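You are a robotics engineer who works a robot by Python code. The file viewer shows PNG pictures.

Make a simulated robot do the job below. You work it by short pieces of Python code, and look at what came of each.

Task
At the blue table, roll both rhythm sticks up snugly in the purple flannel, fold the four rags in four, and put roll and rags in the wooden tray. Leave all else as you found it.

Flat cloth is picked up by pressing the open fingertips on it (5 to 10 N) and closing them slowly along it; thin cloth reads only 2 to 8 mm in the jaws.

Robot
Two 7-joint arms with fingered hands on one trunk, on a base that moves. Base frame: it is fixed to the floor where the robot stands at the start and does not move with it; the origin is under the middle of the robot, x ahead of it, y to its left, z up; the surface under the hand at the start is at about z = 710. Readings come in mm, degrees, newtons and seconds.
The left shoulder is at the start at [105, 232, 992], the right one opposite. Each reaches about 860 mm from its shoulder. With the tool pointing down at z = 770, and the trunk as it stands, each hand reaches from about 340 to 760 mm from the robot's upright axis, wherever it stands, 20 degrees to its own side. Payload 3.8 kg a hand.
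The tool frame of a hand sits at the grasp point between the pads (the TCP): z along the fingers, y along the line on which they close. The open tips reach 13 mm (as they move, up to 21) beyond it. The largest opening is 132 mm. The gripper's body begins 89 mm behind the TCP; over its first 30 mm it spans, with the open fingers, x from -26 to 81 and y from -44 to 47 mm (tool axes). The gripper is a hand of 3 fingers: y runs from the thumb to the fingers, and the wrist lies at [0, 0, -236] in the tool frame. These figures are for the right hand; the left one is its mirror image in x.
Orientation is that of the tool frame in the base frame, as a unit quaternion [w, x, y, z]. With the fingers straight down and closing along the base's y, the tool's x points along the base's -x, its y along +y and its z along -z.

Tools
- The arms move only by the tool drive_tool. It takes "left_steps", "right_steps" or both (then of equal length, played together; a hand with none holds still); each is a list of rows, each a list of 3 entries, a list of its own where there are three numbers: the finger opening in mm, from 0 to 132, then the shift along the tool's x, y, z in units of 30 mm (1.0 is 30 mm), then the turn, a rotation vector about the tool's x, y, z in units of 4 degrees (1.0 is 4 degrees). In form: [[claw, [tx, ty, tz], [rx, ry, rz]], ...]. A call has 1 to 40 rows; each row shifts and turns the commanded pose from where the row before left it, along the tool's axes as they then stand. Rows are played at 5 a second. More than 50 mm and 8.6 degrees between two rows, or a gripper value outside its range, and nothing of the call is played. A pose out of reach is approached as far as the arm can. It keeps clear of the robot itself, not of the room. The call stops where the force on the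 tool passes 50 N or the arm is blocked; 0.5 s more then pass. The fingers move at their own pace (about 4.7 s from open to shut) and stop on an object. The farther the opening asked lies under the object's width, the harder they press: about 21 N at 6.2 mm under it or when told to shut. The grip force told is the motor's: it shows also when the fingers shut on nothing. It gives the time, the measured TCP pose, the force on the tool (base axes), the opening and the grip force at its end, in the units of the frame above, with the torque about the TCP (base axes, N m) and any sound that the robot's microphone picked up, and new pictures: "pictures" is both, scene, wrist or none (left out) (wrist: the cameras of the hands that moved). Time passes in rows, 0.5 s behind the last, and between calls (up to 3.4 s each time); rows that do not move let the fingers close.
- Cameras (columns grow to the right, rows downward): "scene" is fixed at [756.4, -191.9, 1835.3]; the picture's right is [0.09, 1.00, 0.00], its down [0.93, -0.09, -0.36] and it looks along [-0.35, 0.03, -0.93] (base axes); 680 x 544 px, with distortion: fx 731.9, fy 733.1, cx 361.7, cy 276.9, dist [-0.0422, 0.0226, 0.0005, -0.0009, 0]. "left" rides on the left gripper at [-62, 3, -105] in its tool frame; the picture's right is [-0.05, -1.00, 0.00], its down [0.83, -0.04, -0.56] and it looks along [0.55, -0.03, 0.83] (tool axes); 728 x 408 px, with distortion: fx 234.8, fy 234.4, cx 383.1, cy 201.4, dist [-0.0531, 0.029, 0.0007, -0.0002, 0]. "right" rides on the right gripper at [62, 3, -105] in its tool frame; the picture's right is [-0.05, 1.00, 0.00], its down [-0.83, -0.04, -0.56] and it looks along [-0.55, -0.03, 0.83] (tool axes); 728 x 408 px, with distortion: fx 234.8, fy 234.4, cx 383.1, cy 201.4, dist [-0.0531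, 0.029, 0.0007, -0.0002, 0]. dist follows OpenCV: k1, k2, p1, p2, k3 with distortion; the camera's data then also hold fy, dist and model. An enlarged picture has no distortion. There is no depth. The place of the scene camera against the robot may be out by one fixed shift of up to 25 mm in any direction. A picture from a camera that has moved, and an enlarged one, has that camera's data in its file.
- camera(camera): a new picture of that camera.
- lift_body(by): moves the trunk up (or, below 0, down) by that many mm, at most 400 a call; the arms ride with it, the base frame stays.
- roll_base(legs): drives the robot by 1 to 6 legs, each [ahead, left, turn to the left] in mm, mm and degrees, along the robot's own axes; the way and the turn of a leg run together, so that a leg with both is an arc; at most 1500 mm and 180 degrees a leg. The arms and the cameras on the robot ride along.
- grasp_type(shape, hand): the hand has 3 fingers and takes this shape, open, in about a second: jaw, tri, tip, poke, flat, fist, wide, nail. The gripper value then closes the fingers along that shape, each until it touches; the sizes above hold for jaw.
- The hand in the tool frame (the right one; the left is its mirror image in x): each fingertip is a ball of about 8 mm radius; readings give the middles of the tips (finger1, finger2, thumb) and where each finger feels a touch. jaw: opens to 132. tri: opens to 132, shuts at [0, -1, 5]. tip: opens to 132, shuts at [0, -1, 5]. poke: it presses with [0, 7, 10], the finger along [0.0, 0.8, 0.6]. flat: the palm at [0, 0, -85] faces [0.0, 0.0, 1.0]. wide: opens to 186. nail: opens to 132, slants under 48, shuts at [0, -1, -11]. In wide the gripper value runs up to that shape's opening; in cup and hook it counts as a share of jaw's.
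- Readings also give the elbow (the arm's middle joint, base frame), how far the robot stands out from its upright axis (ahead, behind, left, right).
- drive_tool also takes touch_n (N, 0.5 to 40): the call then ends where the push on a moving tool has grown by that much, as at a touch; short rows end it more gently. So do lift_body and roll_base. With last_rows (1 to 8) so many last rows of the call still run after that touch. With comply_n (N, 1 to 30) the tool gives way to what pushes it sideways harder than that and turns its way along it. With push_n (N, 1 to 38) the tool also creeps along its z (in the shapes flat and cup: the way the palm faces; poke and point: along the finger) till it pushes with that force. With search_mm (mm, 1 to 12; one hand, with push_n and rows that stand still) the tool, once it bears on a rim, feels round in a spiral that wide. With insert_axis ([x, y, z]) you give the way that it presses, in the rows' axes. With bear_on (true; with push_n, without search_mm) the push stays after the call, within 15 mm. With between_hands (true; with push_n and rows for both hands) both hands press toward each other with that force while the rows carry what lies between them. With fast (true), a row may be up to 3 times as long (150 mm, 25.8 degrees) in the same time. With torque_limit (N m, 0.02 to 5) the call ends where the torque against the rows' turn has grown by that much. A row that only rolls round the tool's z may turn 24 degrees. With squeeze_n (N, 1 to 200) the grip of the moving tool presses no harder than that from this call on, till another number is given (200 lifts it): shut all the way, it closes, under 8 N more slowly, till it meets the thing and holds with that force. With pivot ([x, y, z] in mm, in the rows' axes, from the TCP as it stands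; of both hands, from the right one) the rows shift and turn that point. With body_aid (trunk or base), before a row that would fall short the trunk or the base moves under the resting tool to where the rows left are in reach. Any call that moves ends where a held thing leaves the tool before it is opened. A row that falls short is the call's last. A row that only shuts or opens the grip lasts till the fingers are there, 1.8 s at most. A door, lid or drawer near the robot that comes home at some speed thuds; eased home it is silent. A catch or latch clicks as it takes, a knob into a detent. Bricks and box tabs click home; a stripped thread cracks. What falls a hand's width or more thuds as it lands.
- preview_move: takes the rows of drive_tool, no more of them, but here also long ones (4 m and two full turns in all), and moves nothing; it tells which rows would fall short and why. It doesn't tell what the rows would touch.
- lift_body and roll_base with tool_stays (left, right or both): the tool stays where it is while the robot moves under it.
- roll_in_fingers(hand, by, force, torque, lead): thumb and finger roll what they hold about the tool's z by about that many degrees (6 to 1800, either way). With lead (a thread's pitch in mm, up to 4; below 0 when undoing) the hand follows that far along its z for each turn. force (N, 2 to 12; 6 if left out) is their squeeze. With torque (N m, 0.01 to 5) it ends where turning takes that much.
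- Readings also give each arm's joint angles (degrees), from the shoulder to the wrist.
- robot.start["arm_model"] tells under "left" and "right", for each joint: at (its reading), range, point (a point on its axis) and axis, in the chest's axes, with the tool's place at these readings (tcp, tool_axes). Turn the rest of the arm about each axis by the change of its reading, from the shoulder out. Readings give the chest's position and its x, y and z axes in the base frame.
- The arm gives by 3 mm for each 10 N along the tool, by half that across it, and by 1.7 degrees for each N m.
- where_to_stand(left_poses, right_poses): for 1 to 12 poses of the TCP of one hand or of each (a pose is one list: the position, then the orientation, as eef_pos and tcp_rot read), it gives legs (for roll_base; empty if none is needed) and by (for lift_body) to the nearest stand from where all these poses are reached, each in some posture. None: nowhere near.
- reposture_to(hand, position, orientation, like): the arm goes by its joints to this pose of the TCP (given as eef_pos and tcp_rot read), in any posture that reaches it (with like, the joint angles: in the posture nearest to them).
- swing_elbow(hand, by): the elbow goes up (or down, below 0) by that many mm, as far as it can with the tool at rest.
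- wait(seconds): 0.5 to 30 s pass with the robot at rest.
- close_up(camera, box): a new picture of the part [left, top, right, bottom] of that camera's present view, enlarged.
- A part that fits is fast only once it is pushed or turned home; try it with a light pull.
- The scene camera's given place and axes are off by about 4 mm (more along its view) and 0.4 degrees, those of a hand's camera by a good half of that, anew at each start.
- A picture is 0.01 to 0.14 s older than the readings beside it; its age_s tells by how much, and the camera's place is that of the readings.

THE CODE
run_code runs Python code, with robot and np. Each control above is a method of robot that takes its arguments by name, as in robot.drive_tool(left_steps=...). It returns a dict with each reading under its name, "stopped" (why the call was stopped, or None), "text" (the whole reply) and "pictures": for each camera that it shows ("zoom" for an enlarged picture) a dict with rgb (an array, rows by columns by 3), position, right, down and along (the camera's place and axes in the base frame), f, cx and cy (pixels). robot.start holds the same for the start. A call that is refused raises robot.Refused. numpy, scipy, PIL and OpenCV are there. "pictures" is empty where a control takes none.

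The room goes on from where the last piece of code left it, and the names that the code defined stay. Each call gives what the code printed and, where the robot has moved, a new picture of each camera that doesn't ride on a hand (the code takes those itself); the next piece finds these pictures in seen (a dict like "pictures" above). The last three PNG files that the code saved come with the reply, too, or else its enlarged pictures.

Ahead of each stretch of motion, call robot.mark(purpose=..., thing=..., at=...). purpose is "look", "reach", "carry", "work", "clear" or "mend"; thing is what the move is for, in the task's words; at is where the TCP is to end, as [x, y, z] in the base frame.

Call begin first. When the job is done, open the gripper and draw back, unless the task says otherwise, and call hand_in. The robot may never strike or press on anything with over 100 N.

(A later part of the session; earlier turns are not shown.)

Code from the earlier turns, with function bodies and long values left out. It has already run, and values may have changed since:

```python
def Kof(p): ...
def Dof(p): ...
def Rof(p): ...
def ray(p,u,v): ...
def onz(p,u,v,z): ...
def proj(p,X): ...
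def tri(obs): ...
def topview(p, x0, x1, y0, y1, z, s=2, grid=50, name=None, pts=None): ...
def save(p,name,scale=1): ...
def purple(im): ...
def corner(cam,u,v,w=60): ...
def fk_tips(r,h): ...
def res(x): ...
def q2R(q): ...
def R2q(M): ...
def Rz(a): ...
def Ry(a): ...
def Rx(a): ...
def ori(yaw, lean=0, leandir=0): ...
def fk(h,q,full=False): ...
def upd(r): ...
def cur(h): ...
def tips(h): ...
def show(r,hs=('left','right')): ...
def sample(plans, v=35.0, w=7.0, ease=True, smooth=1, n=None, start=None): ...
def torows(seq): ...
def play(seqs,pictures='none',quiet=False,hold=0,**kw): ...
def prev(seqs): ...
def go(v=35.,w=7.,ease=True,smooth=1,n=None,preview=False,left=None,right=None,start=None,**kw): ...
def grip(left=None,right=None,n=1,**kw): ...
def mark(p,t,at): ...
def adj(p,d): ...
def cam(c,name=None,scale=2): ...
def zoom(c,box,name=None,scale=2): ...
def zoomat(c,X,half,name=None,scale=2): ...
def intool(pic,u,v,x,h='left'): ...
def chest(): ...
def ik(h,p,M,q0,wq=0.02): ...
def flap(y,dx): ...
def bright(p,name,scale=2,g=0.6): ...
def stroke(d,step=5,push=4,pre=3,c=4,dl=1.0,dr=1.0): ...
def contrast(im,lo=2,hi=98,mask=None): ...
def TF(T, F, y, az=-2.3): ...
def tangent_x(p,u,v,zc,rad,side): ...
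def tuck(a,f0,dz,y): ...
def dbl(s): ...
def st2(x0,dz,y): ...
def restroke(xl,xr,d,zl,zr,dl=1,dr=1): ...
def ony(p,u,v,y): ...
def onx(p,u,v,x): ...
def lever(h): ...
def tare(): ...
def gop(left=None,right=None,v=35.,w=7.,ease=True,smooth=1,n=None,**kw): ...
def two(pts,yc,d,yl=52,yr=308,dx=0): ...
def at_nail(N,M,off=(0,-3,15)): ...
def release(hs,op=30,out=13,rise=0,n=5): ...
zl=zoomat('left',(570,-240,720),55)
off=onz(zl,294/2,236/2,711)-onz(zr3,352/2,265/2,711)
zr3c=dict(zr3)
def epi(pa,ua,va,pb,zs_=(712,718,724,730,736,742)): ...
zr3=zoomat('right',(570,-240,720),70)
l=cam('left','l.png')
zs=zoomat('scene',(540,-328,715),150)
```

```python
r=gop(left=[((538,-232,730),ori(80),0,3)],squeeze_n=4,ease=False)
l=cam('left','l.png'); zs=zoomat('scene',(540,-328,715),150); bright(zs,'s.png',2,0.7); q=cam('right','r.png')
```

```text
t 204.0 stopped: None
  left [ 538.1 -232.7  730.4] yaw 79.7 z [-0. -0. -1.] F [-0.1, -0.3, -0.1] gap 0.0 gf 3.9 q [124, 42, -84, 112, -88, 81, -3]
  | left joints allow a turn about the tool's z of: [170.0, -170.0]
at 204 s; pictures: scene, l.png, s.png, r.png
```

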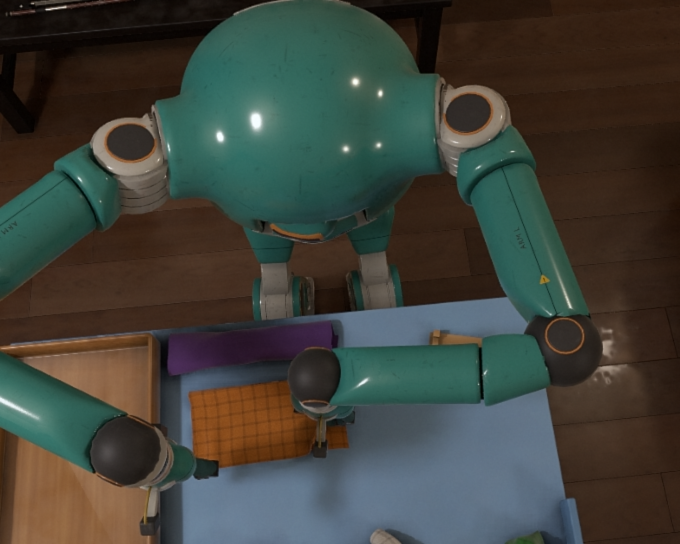

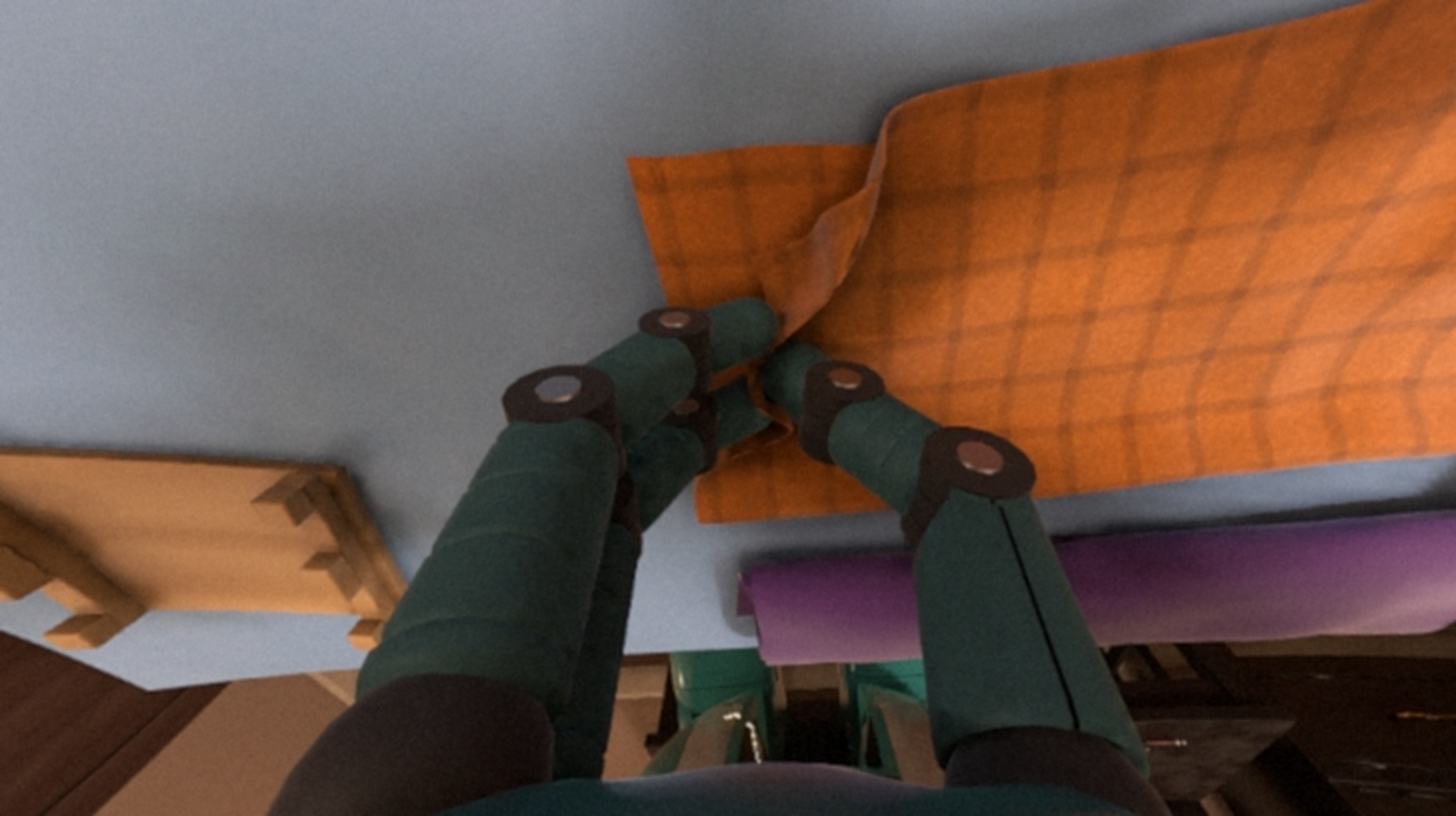

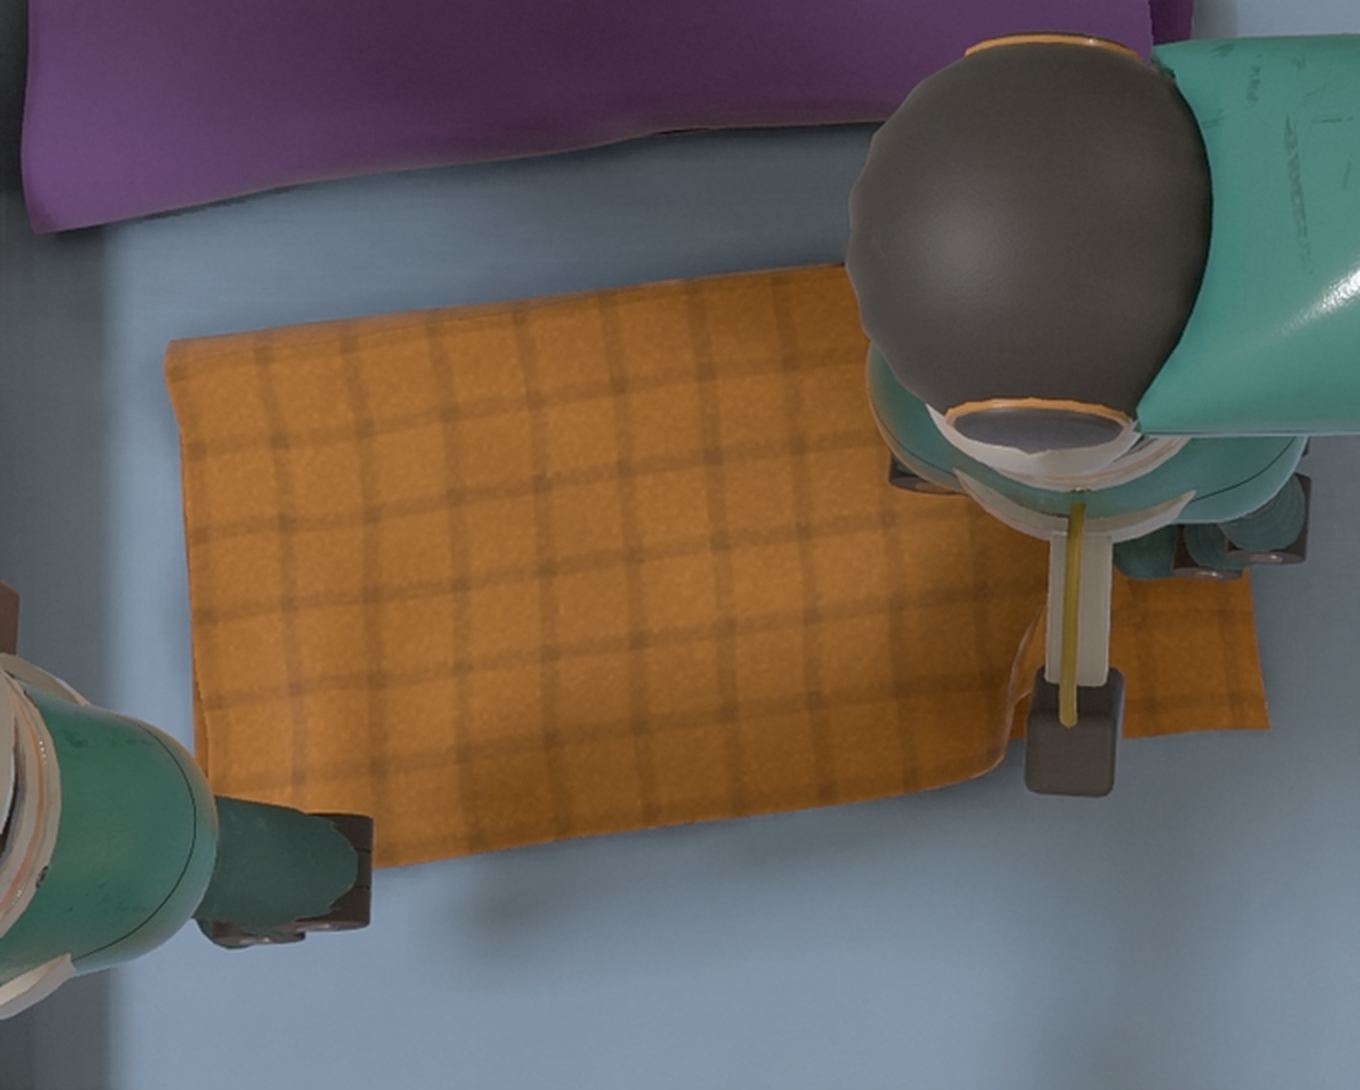

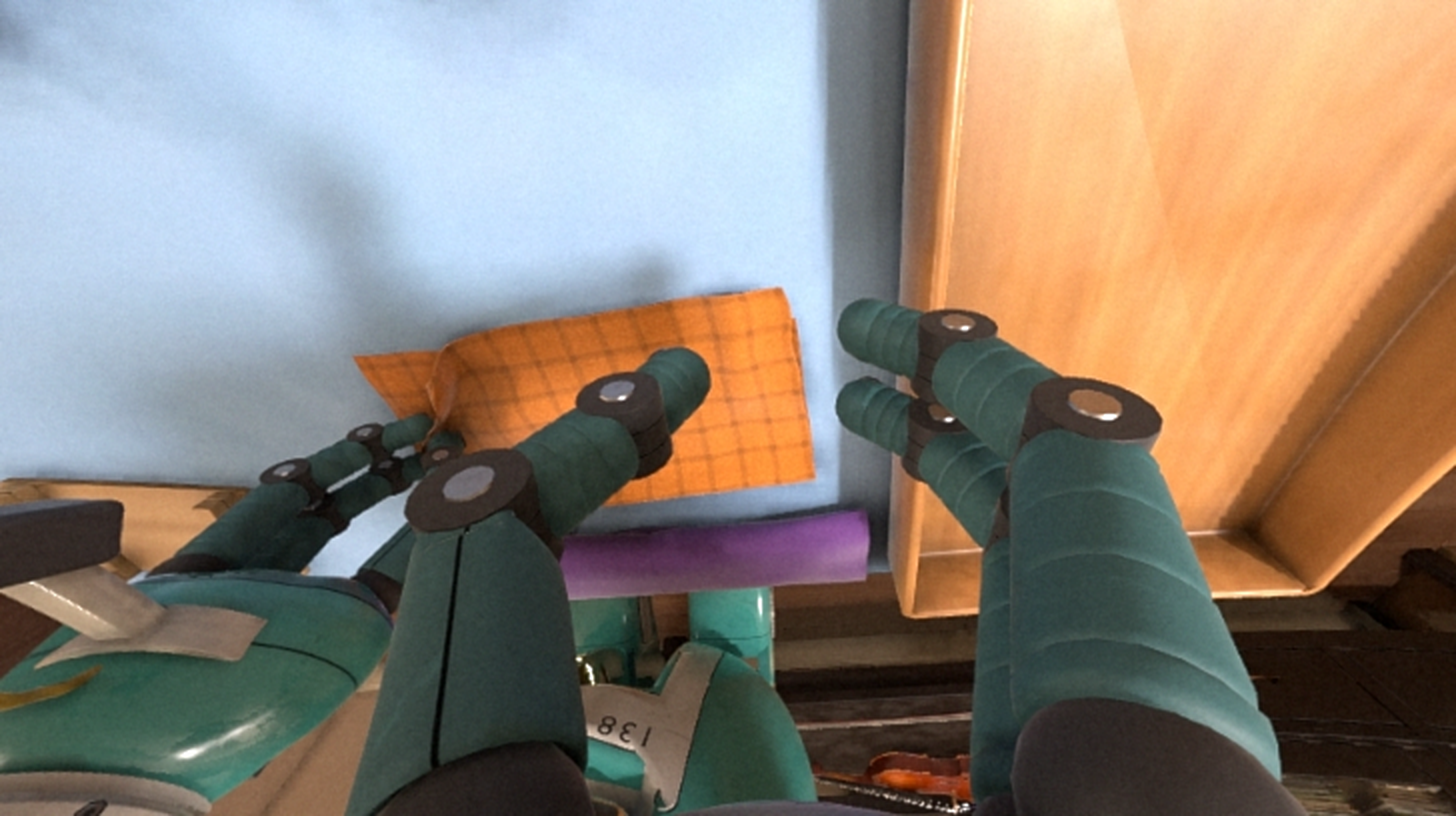

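```python
print([onz(q,u/2,v/2,z).round(1) for u,v,z in [(815,478,716),(640,502,716),(782,288,711),(795,318,711)]])
mark('mend','orange rag',[484,-415,729])
r=gop(right=[((560,-425,790),ori(268),33,25),((512,-415,745),ori(270),33,20),((508,-415,729.5),ori(270),33,7)],left=[((538,-228,731),ori(80),0),((538,-225,732),ori(80),0),((538,-224,732),ori(80),0)],squeeze_n=4)
q=cam('right','r0.png')
r=gop(right=[((487,-415,729.5),ori(270),33,5)],ease=False)
zs=zoomat('scene',(540,-328,715),150); bright(zs,'s.png',2,0.7); q=cam('right','r.png')
```

```text
[array([ 483.2, -450.5,  716. ]), array([ 477.8, -335.8,  716. ]), array([ 606.1, -445. ,  711. ]), array([ 589.4, -449.6,  711. ])]
t 206.3 stopped: None
  left [ 538.1 -223.6  731.7] yaw 80.2 z [-0.    0.01 -1.  ] F [-0.3, -0.5, -0.2] gap 0.0 gf 3.6 q [124, 43, -85, 113, -88, 81, -3]
  right [ 508.1 -414.9  730. ] yaw -89.9 z [-0. -0. -1.] F [-0.2, -0.6, 0.5] gap 32.5 gf 0.0 q [119, 81, -89, 137, -90, 76, -8]
  | left joints allow a turn about the tool's z of: [170.0, -170.0]
  | right joints allow a turn about the tool's z of: [180.0, -160.0]
t 207.6 stopped: None
  right [ 486.7 -415.   729. ] yaw -89.9 z [-0. -0. -1.] F [0.1, -0.4, 0.4] gap 32.6 gf 0.1 q [119, 82, -88, 141, -91, 76, -4]
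  | right joints allow a turn about the tool's z of: [170.0, -160.0]
at 208 s; pictures: scene, r0.png, s.png, r.png
```

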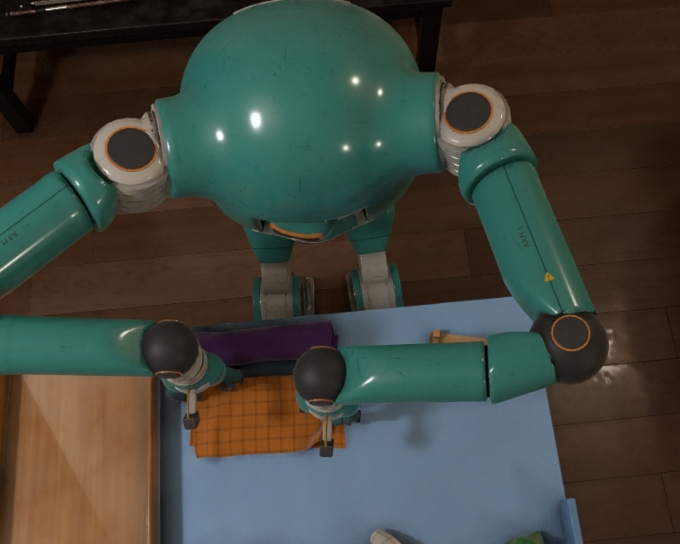

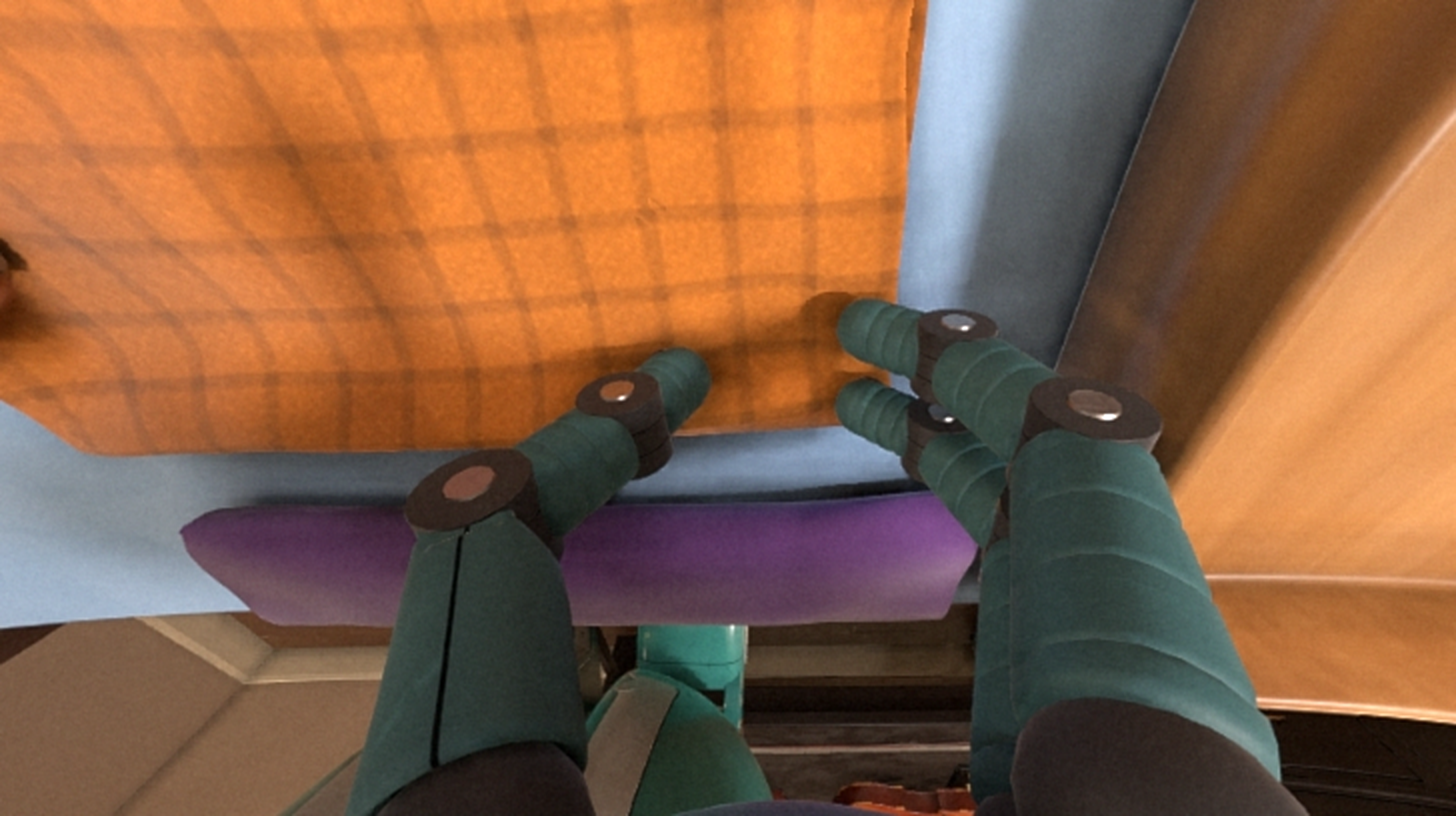

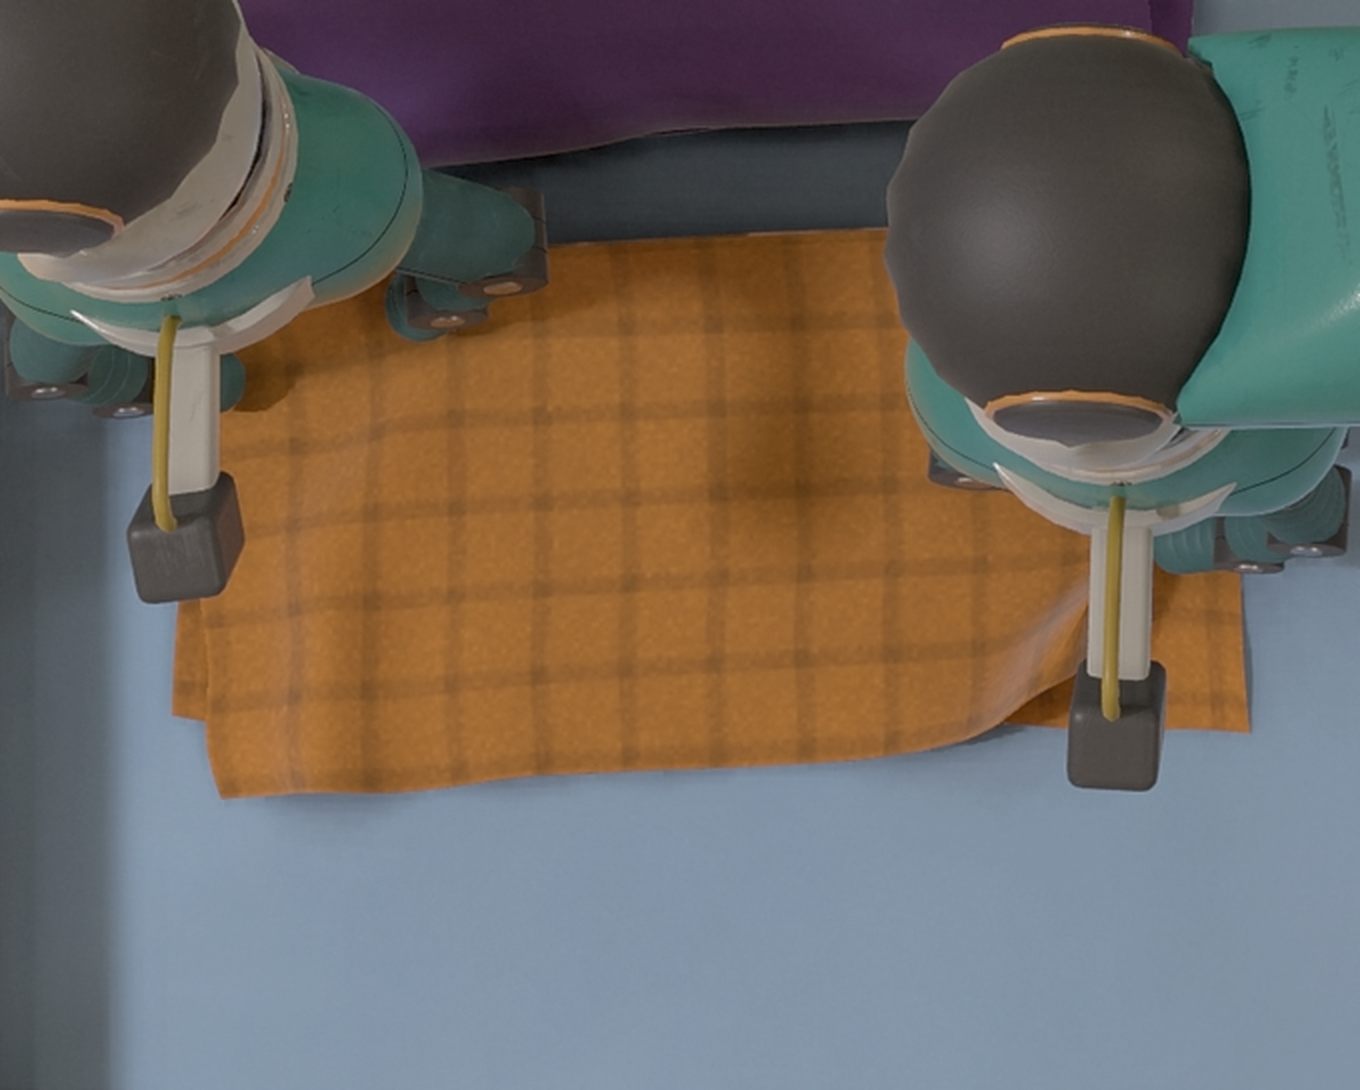

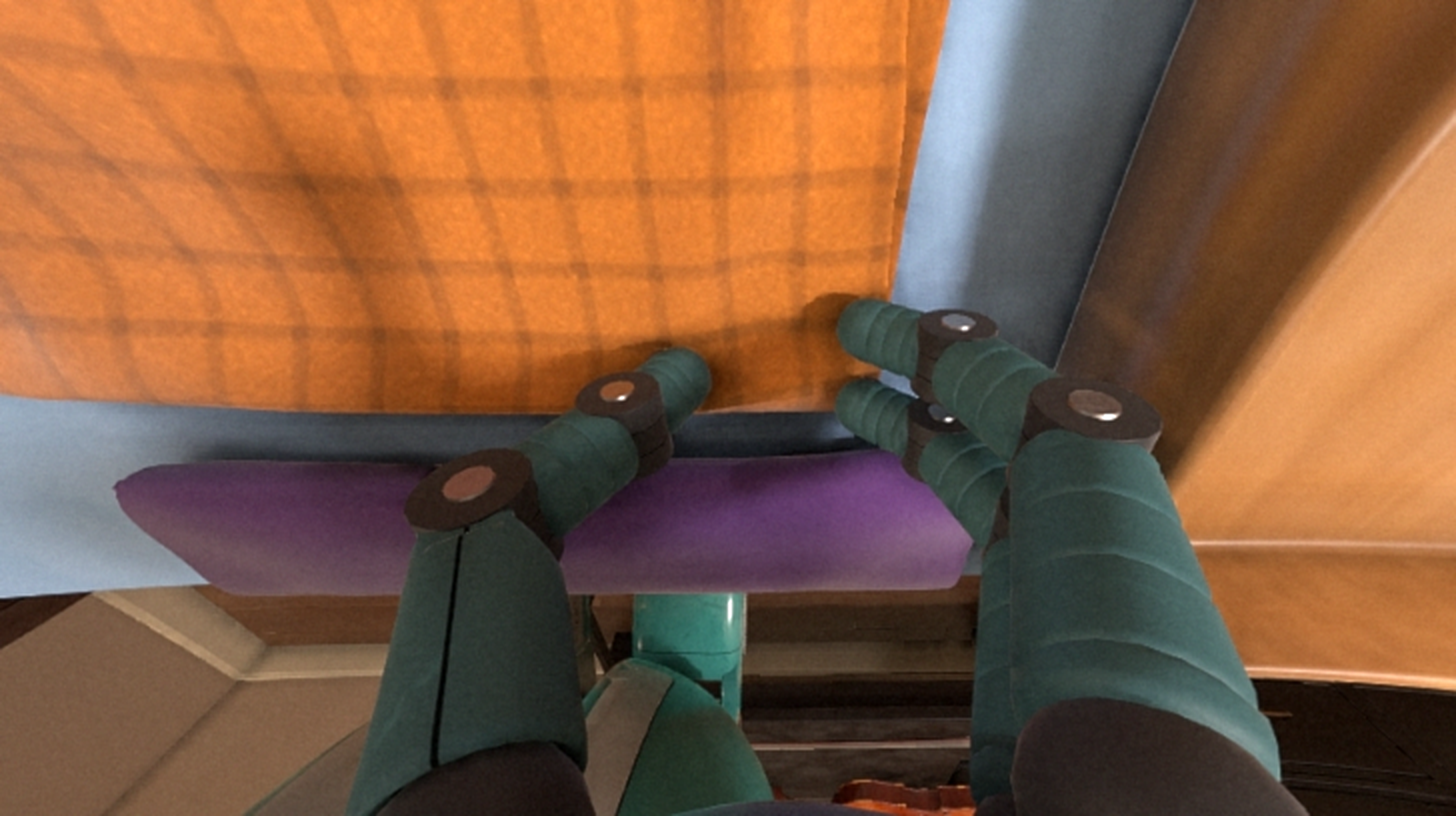

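```python
for nm,uv,zz in [('lower R corner',(174,715),711),('top R corner',(222,798),711),('top edge',(400,792),712),('top edge',(560,775),712),('top edge',(850,757),712),('lower L',(1250,731),711),('lower edge',(1010,724),711)]:
    print(nm,onz(zs,uv[0]/2,uv[1]/2,zz).round(1))
mark('mend','orange rag',[590,-412,727])
r=gop(right=[((490,-415,752),ori(275),24,14),((560,-412,762),ori(335),24,22),((592,-412,745),ori(360,-10,0),24,14)],w=8.4)
q=cam('right','r.png'); zs=zoomat('scene',(540,-328,715),150); bright(zs,'s.png',2,0.7)
```

```text
lower R corner [ 564.6 -443.1  711. ]
top R corner [ 583.7 -433.   711. ]
top edge [ 586.6 -393.9  712. ]
top edge [ 586.6 -358.8  712. ]
top edge [ 589.4 -295.2  712. ]
lower L [ 592.8 -207.3  711. ]
lower edge [ 585.8 -259.7  711. ]
t 208.5 stopped: stopped in row 3 (right hand): the held thing left the tool; the commanded pose is now the measured one
  right [ 494.5 -414.5  749.7] yaw -82.5 z [ 0.01  0.   -1.  ] F [0.0, -0.7, 0.1] gap 25.4 gf 0.0 q [121, 83, -86, 140, -87, 78, -14]
  | right joints allow a turn about the tool's z of: [180.0, -150.0]
  | stopped in row 3 (right hand): the held thing left the tool; the commanded pose is now the measured one
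  err right [-97.5  -2.5   4.7] 83.1
at 208 s; pictures: scene, r.png, s.png
```

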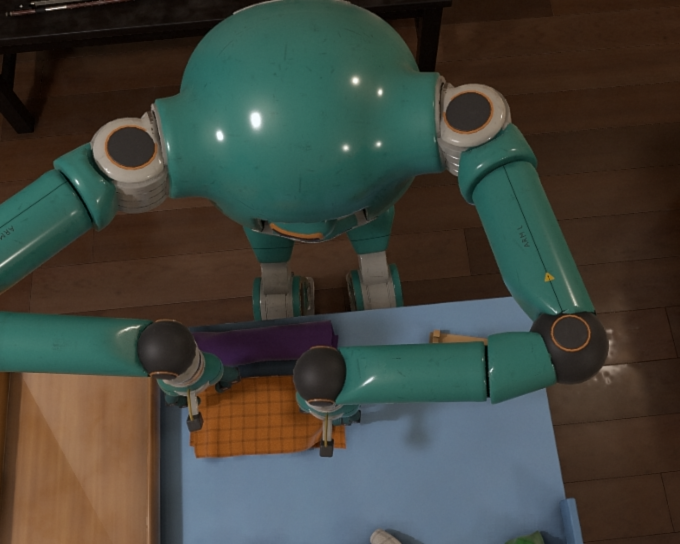

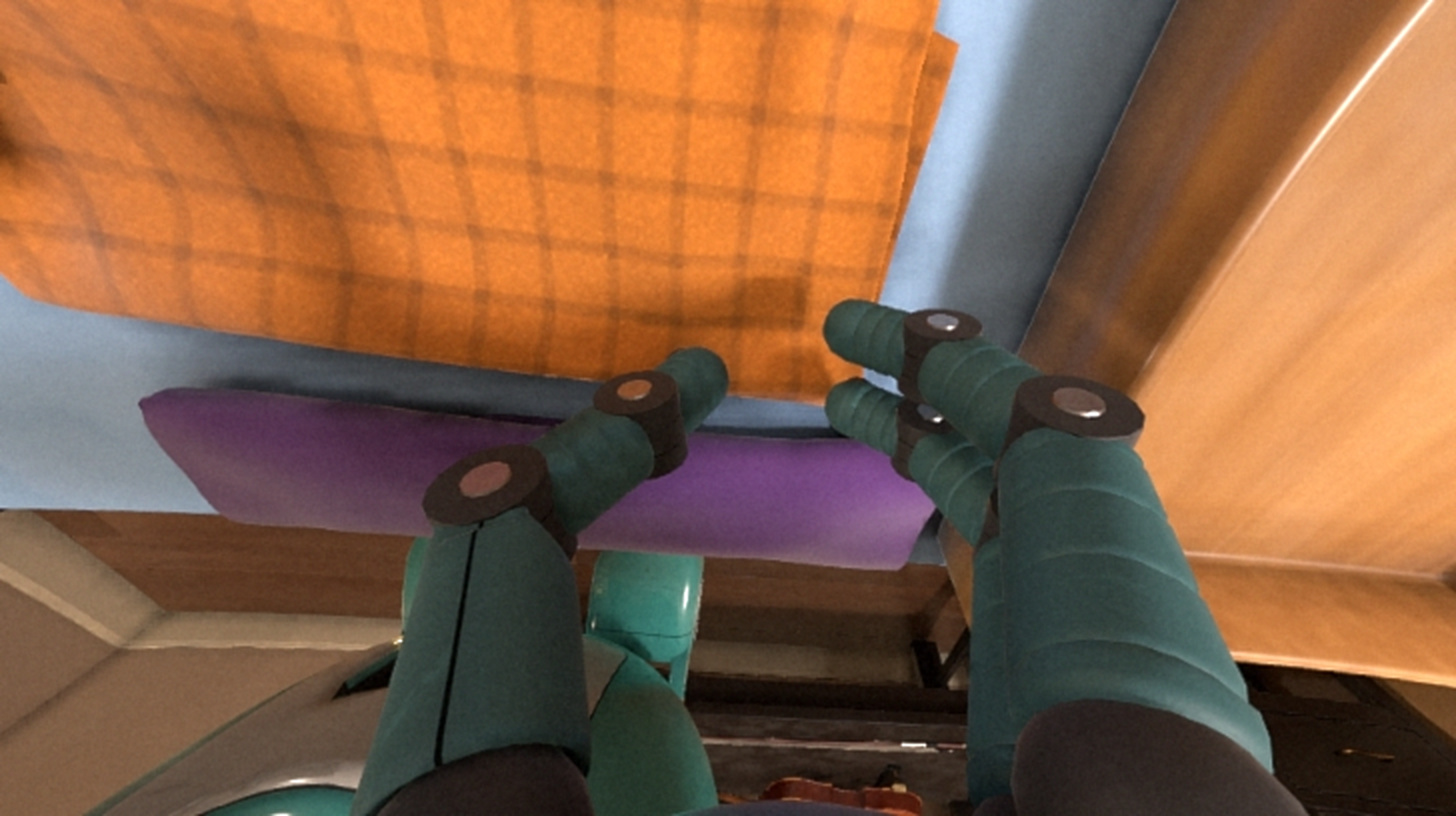

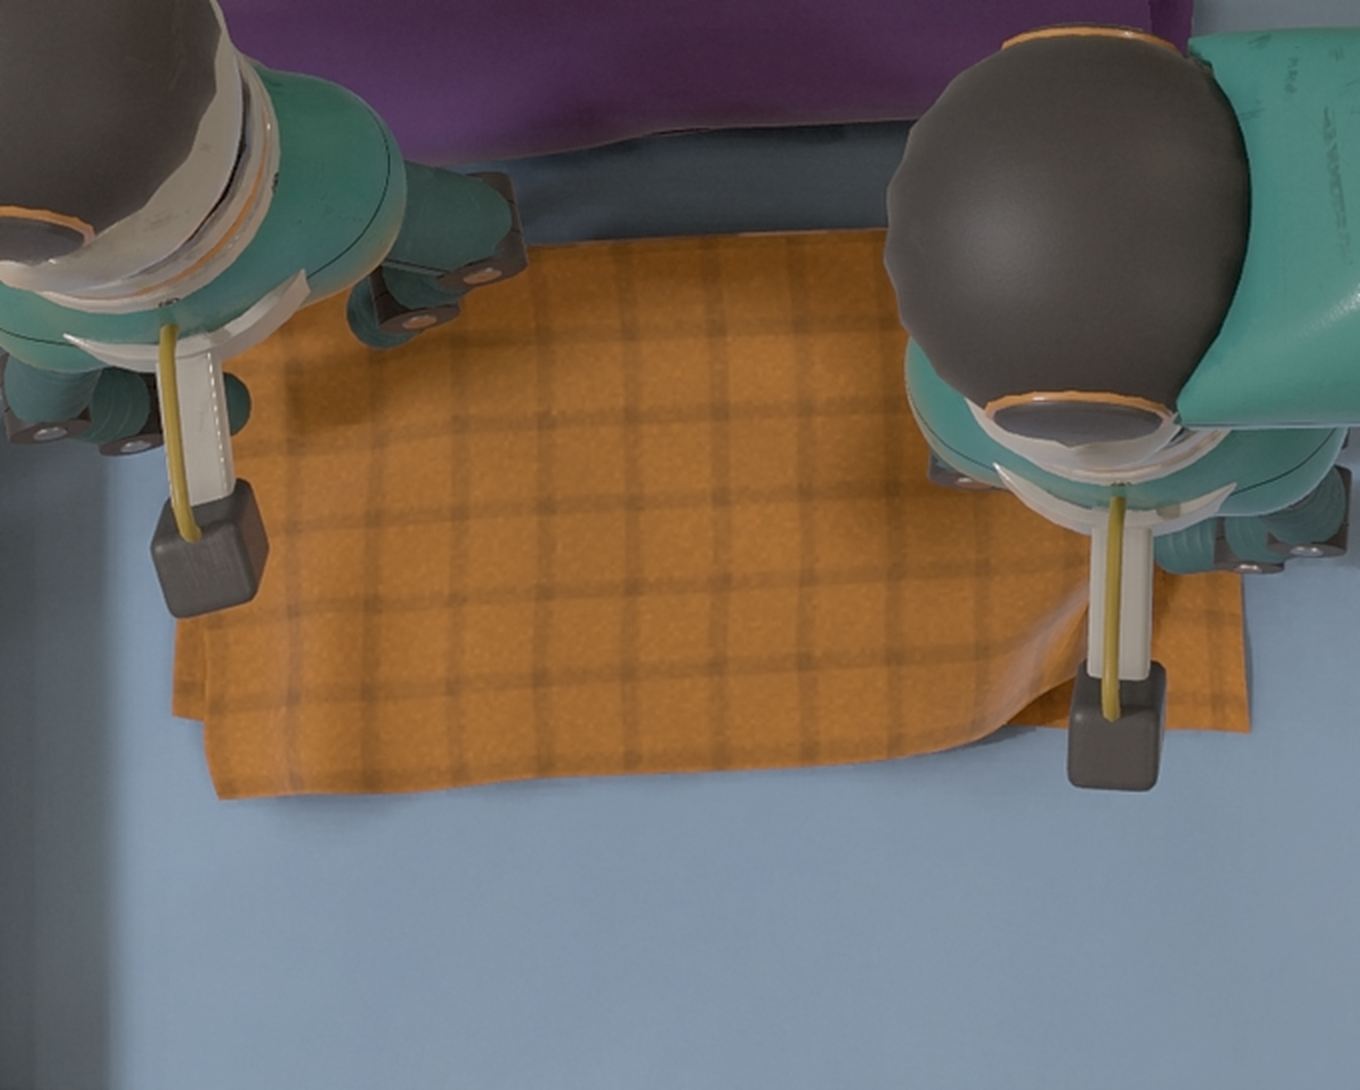

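```python
r=gop(right=[((560,-416,762),ori(335),25,22),((590,-416,742),ori(362,-10,2),25,14)],w=8.4)
q=cam('right','r.png'); print(tips('right'))
```

```text
t 211.3 stopped: None
  right [ 590.7 -416.   742.1] yaw 1.8 z [-0.18 -0.01 -0.98] F [-0.3, -0.6, 0.2] gap 24.2 gf 0.0 q [118, 72, -84, 110, -77, 85, -119]
  | right joints allow a turn about the tool's z of: [310.0, -50.0]
[[ 609.01834651 -403.63089711  734.16441717]
 [ 610.65676985 -427.49309791  732.92307036]
 [ 569.61090513 -416.96192861  742.22153597]]
at 211 s; pictures: scene, r.png
```

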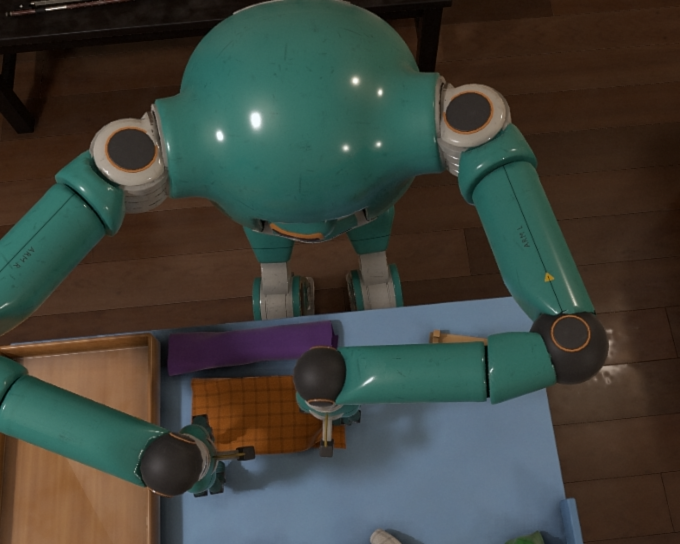

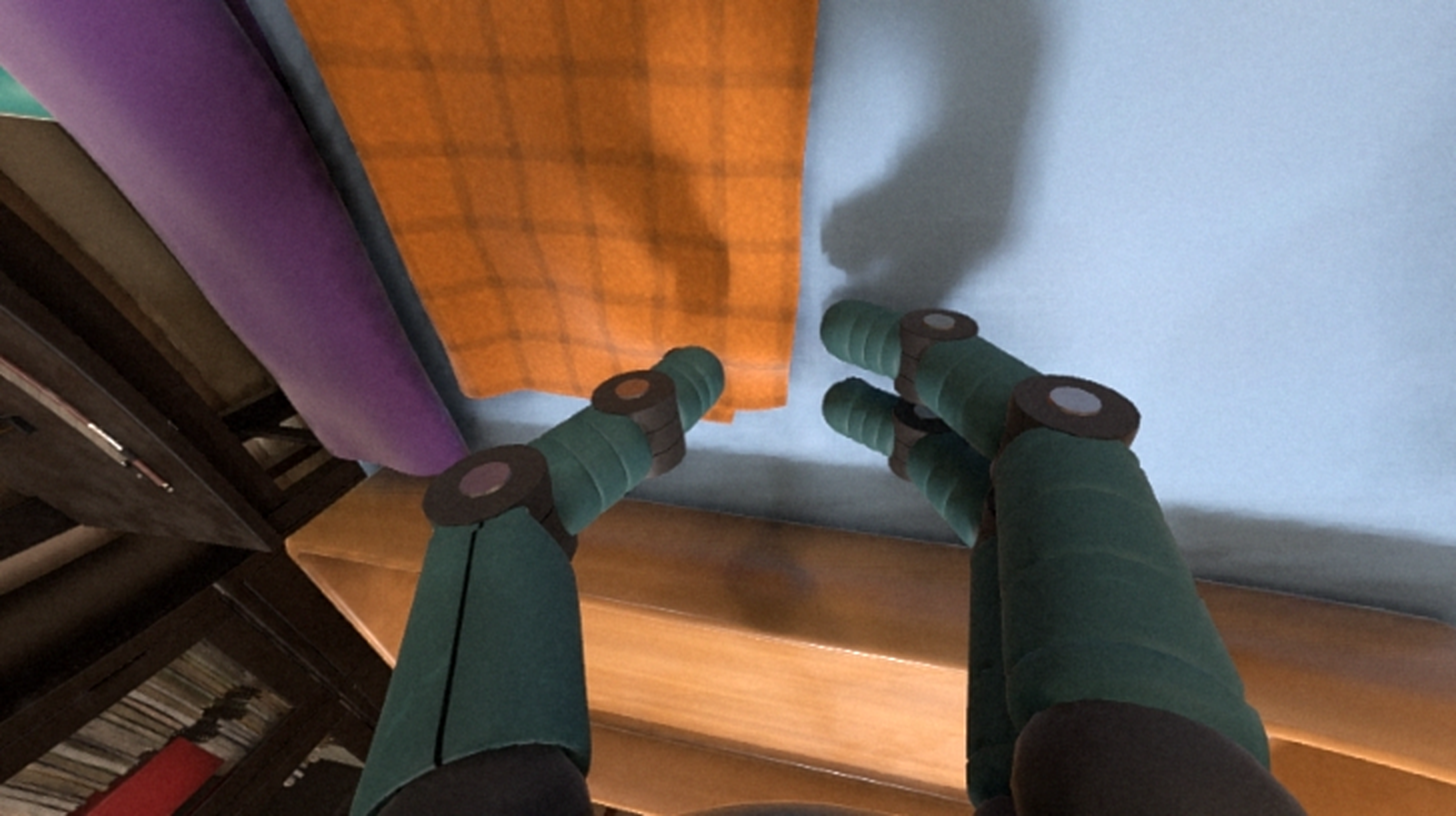

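```python
e=onz(q,795/2,330/2,711); c=onz(q,787/2,404/2,711); lo=onz(q,732/2,421/2,711); print(e,c,lo)
M=ori(365,-10,5); p,_=cur('right'); nailx=17.2
x0=e[0]+5-nailx; x1=lo[0]+3+2-nailx
print(x0,x1)
r=gop(right=[((x0,-418,729),M,25,8)],ease=False)
r=grip(right=25,n=2,push_n=2.5)
p,M=cur('right')
r=go(right=[((x1,-421,p[2]),M,25,4)],ease=False,push_n=2.5)
q=cam('right','r.png'); zs=zoomat('scene',(540,-328,715),150); bright(zs,'s.png',2,0.7)
```

```text
[ 594.28520323 -416.12641729  711.        ] [ 591.8827064  -444.20987365  711.        ] [ 571.82548671 -453.64189902  711.        ]
582.0852032252704 559.6254867124304
t 212.1 stopped: None
  right [ 581.2 -418.4  728.9] yaw 5.2 z [-0.17 -0.01 -0.99] F [-0.2, -0.4, 0.1] gap 24.2 gf 0.0 q [116, 73, -85, 112, -78, 83, -122]
  | right joints allow a turn about the tool's z of: [300.0, -50.0]
t 212.7 stopped: None
  right [ 581.2 -418.2  727.7] yaw 5.2 z [-0.17 -0.01 -0.99] F [0.3, -0.4, 2.0] gap 24.2 gf 0.0 q [116, 73, -85, 112, -78, 83, -122]
  | left_mean force: [-0.28, -0.43, -0.04]
  | right_mean force: [-0.05, -0.35, 0.64]
  | right_touch: [[7.1, 19.3, 15.6], [-16.6, 20.3, 13.1], -]
  | right joints allow a turn about the tool's z of: [300.0, -50.0]
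t 214.4 stopped: None
  right [ 559.3 -420.6  727.8] yaw 5.2 z [-0.17 -0.01 -0.99] F [0.2, -0.3, 0.6] gap 24.6 gf 0.1 q [116, 75, -84, 117, -79, 82, -119]
  | right_touch: [[7.3, 20.3, 13.5], -, -]
  | right joints allow a turn about the tool's z of: [290.0, -50.0]
at 215 s; pictures: scene, r.png, s.png
```

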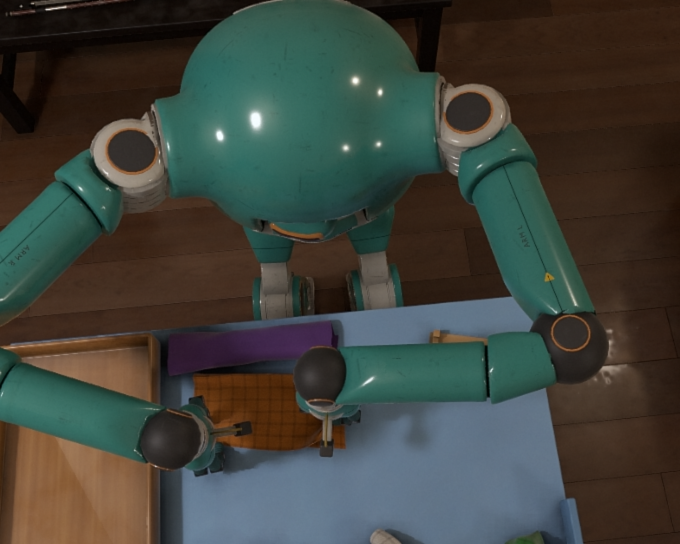

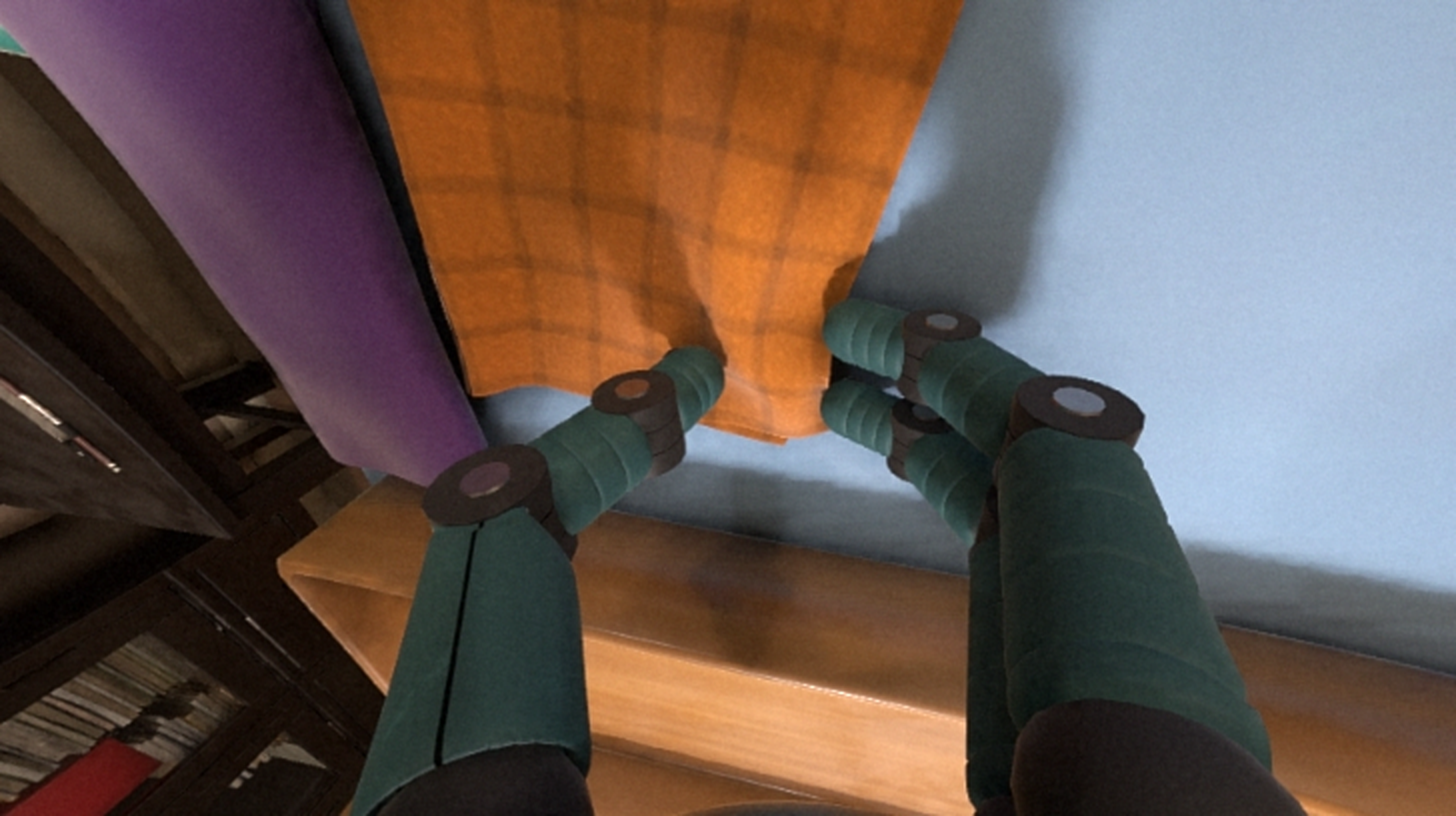

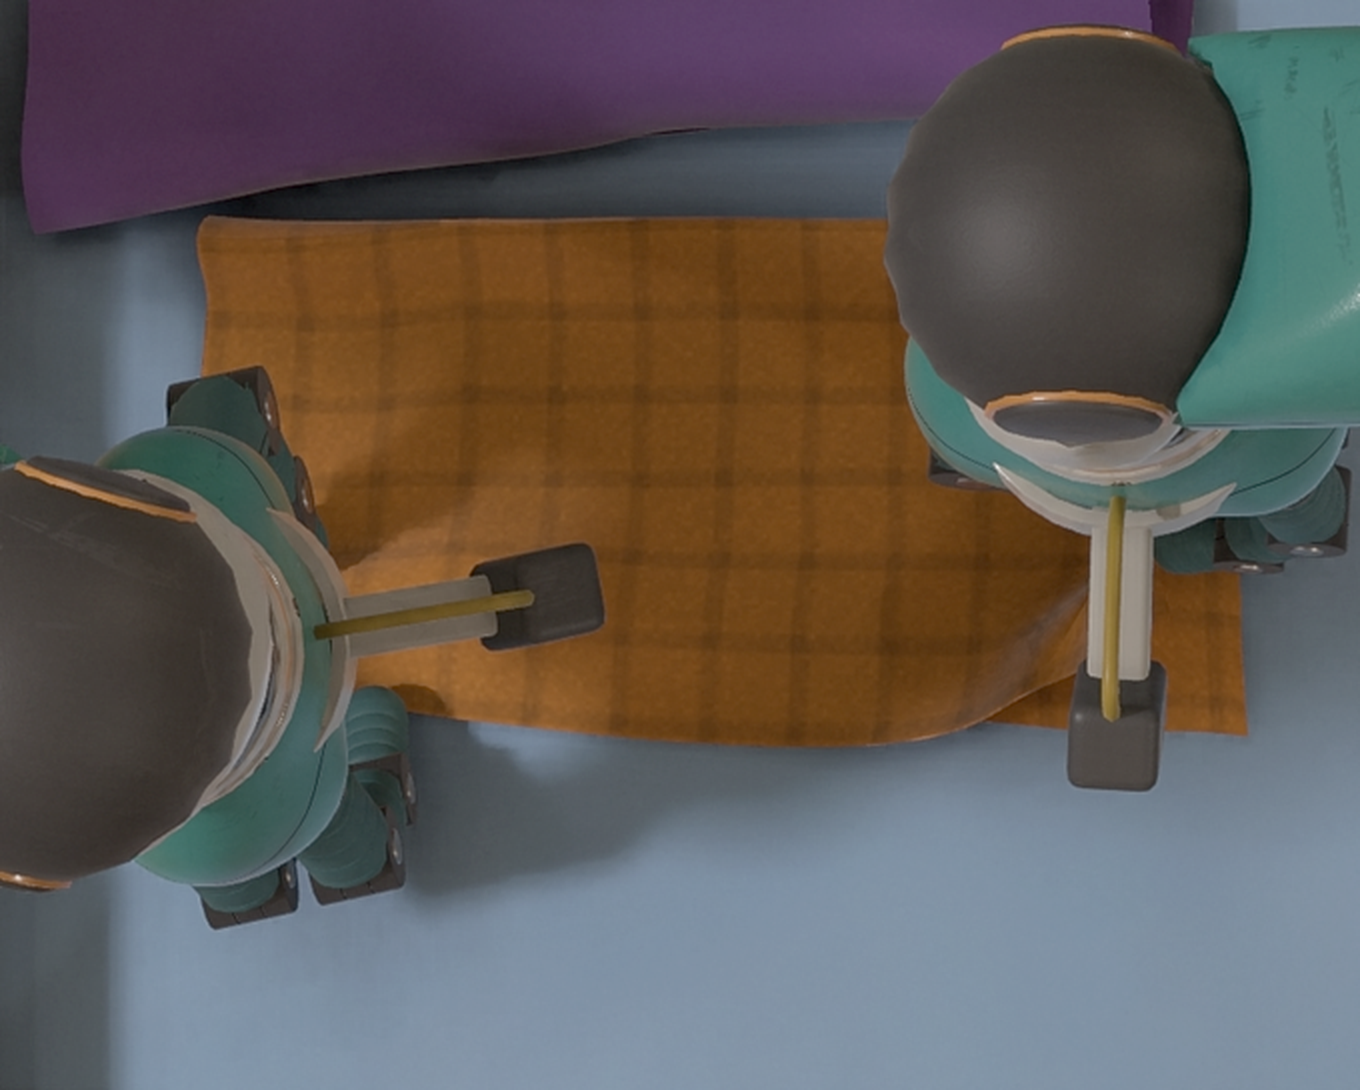

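```python
mark('clear','orange rag',[600,-130,830])
r=release(['left'],op=26,out=10,rise=0,n=4)
mark('reach','orange rag',[534,-335,770])
r=gop(right=[((565,-420,750),ori(360,-6,0),30,14),((545,-370,785),ori(305),38,22),((534,-335,775),ori(265),38,20)],left=[((542,-210,760),ori(80),30,14),((580,-150,820),ori(85),36,22),((600,-120,835),ori(90),36,20)],w=8.4)
q=cam('right','r.png'); zs=zoomat('scene',(540,-328,715),150); bright(zs,'s.png',2,0.7); l=cam('left','l.png')
```

```text
t 215.7 stopped: None
  left [ 539.8 -214.1  731.9] yaw 80.2 z [-0.    0.01 -1.  ] F [-0.4, -0.6, -0.1] gap 25.0 gf 0.1 q [124, 45, -84, 114, -88, 81, -3]
  | left joints allow a turn about the tool's z of: [160.0, -170.0]
t 219.2 stopped: None
  left [ 600.  -120.   835.4] yaw 90.1 z [-0.  0. -1.] F [-0.3, -0.4, -0.1] gap 34.2 gf 0.0 q [129, 62, -78, 110, -76, 90, -13]
  right [ 534.2 -335.   774.7] yaw -94.9 z [ 0. -0. -1.] F [-0.1, -0.4, 0.2] gap 38.9 gf 0.0 q [127, 66, -85, 127, -82, 80, 3]
  | left joints allow a turn about the tool's z of: [160.0, -190.0]
  | right joints allow a turn about the tool's z of: [170.0, -170.0]
at 219 s; pictures: scene, r.png, s.png, l.png
```

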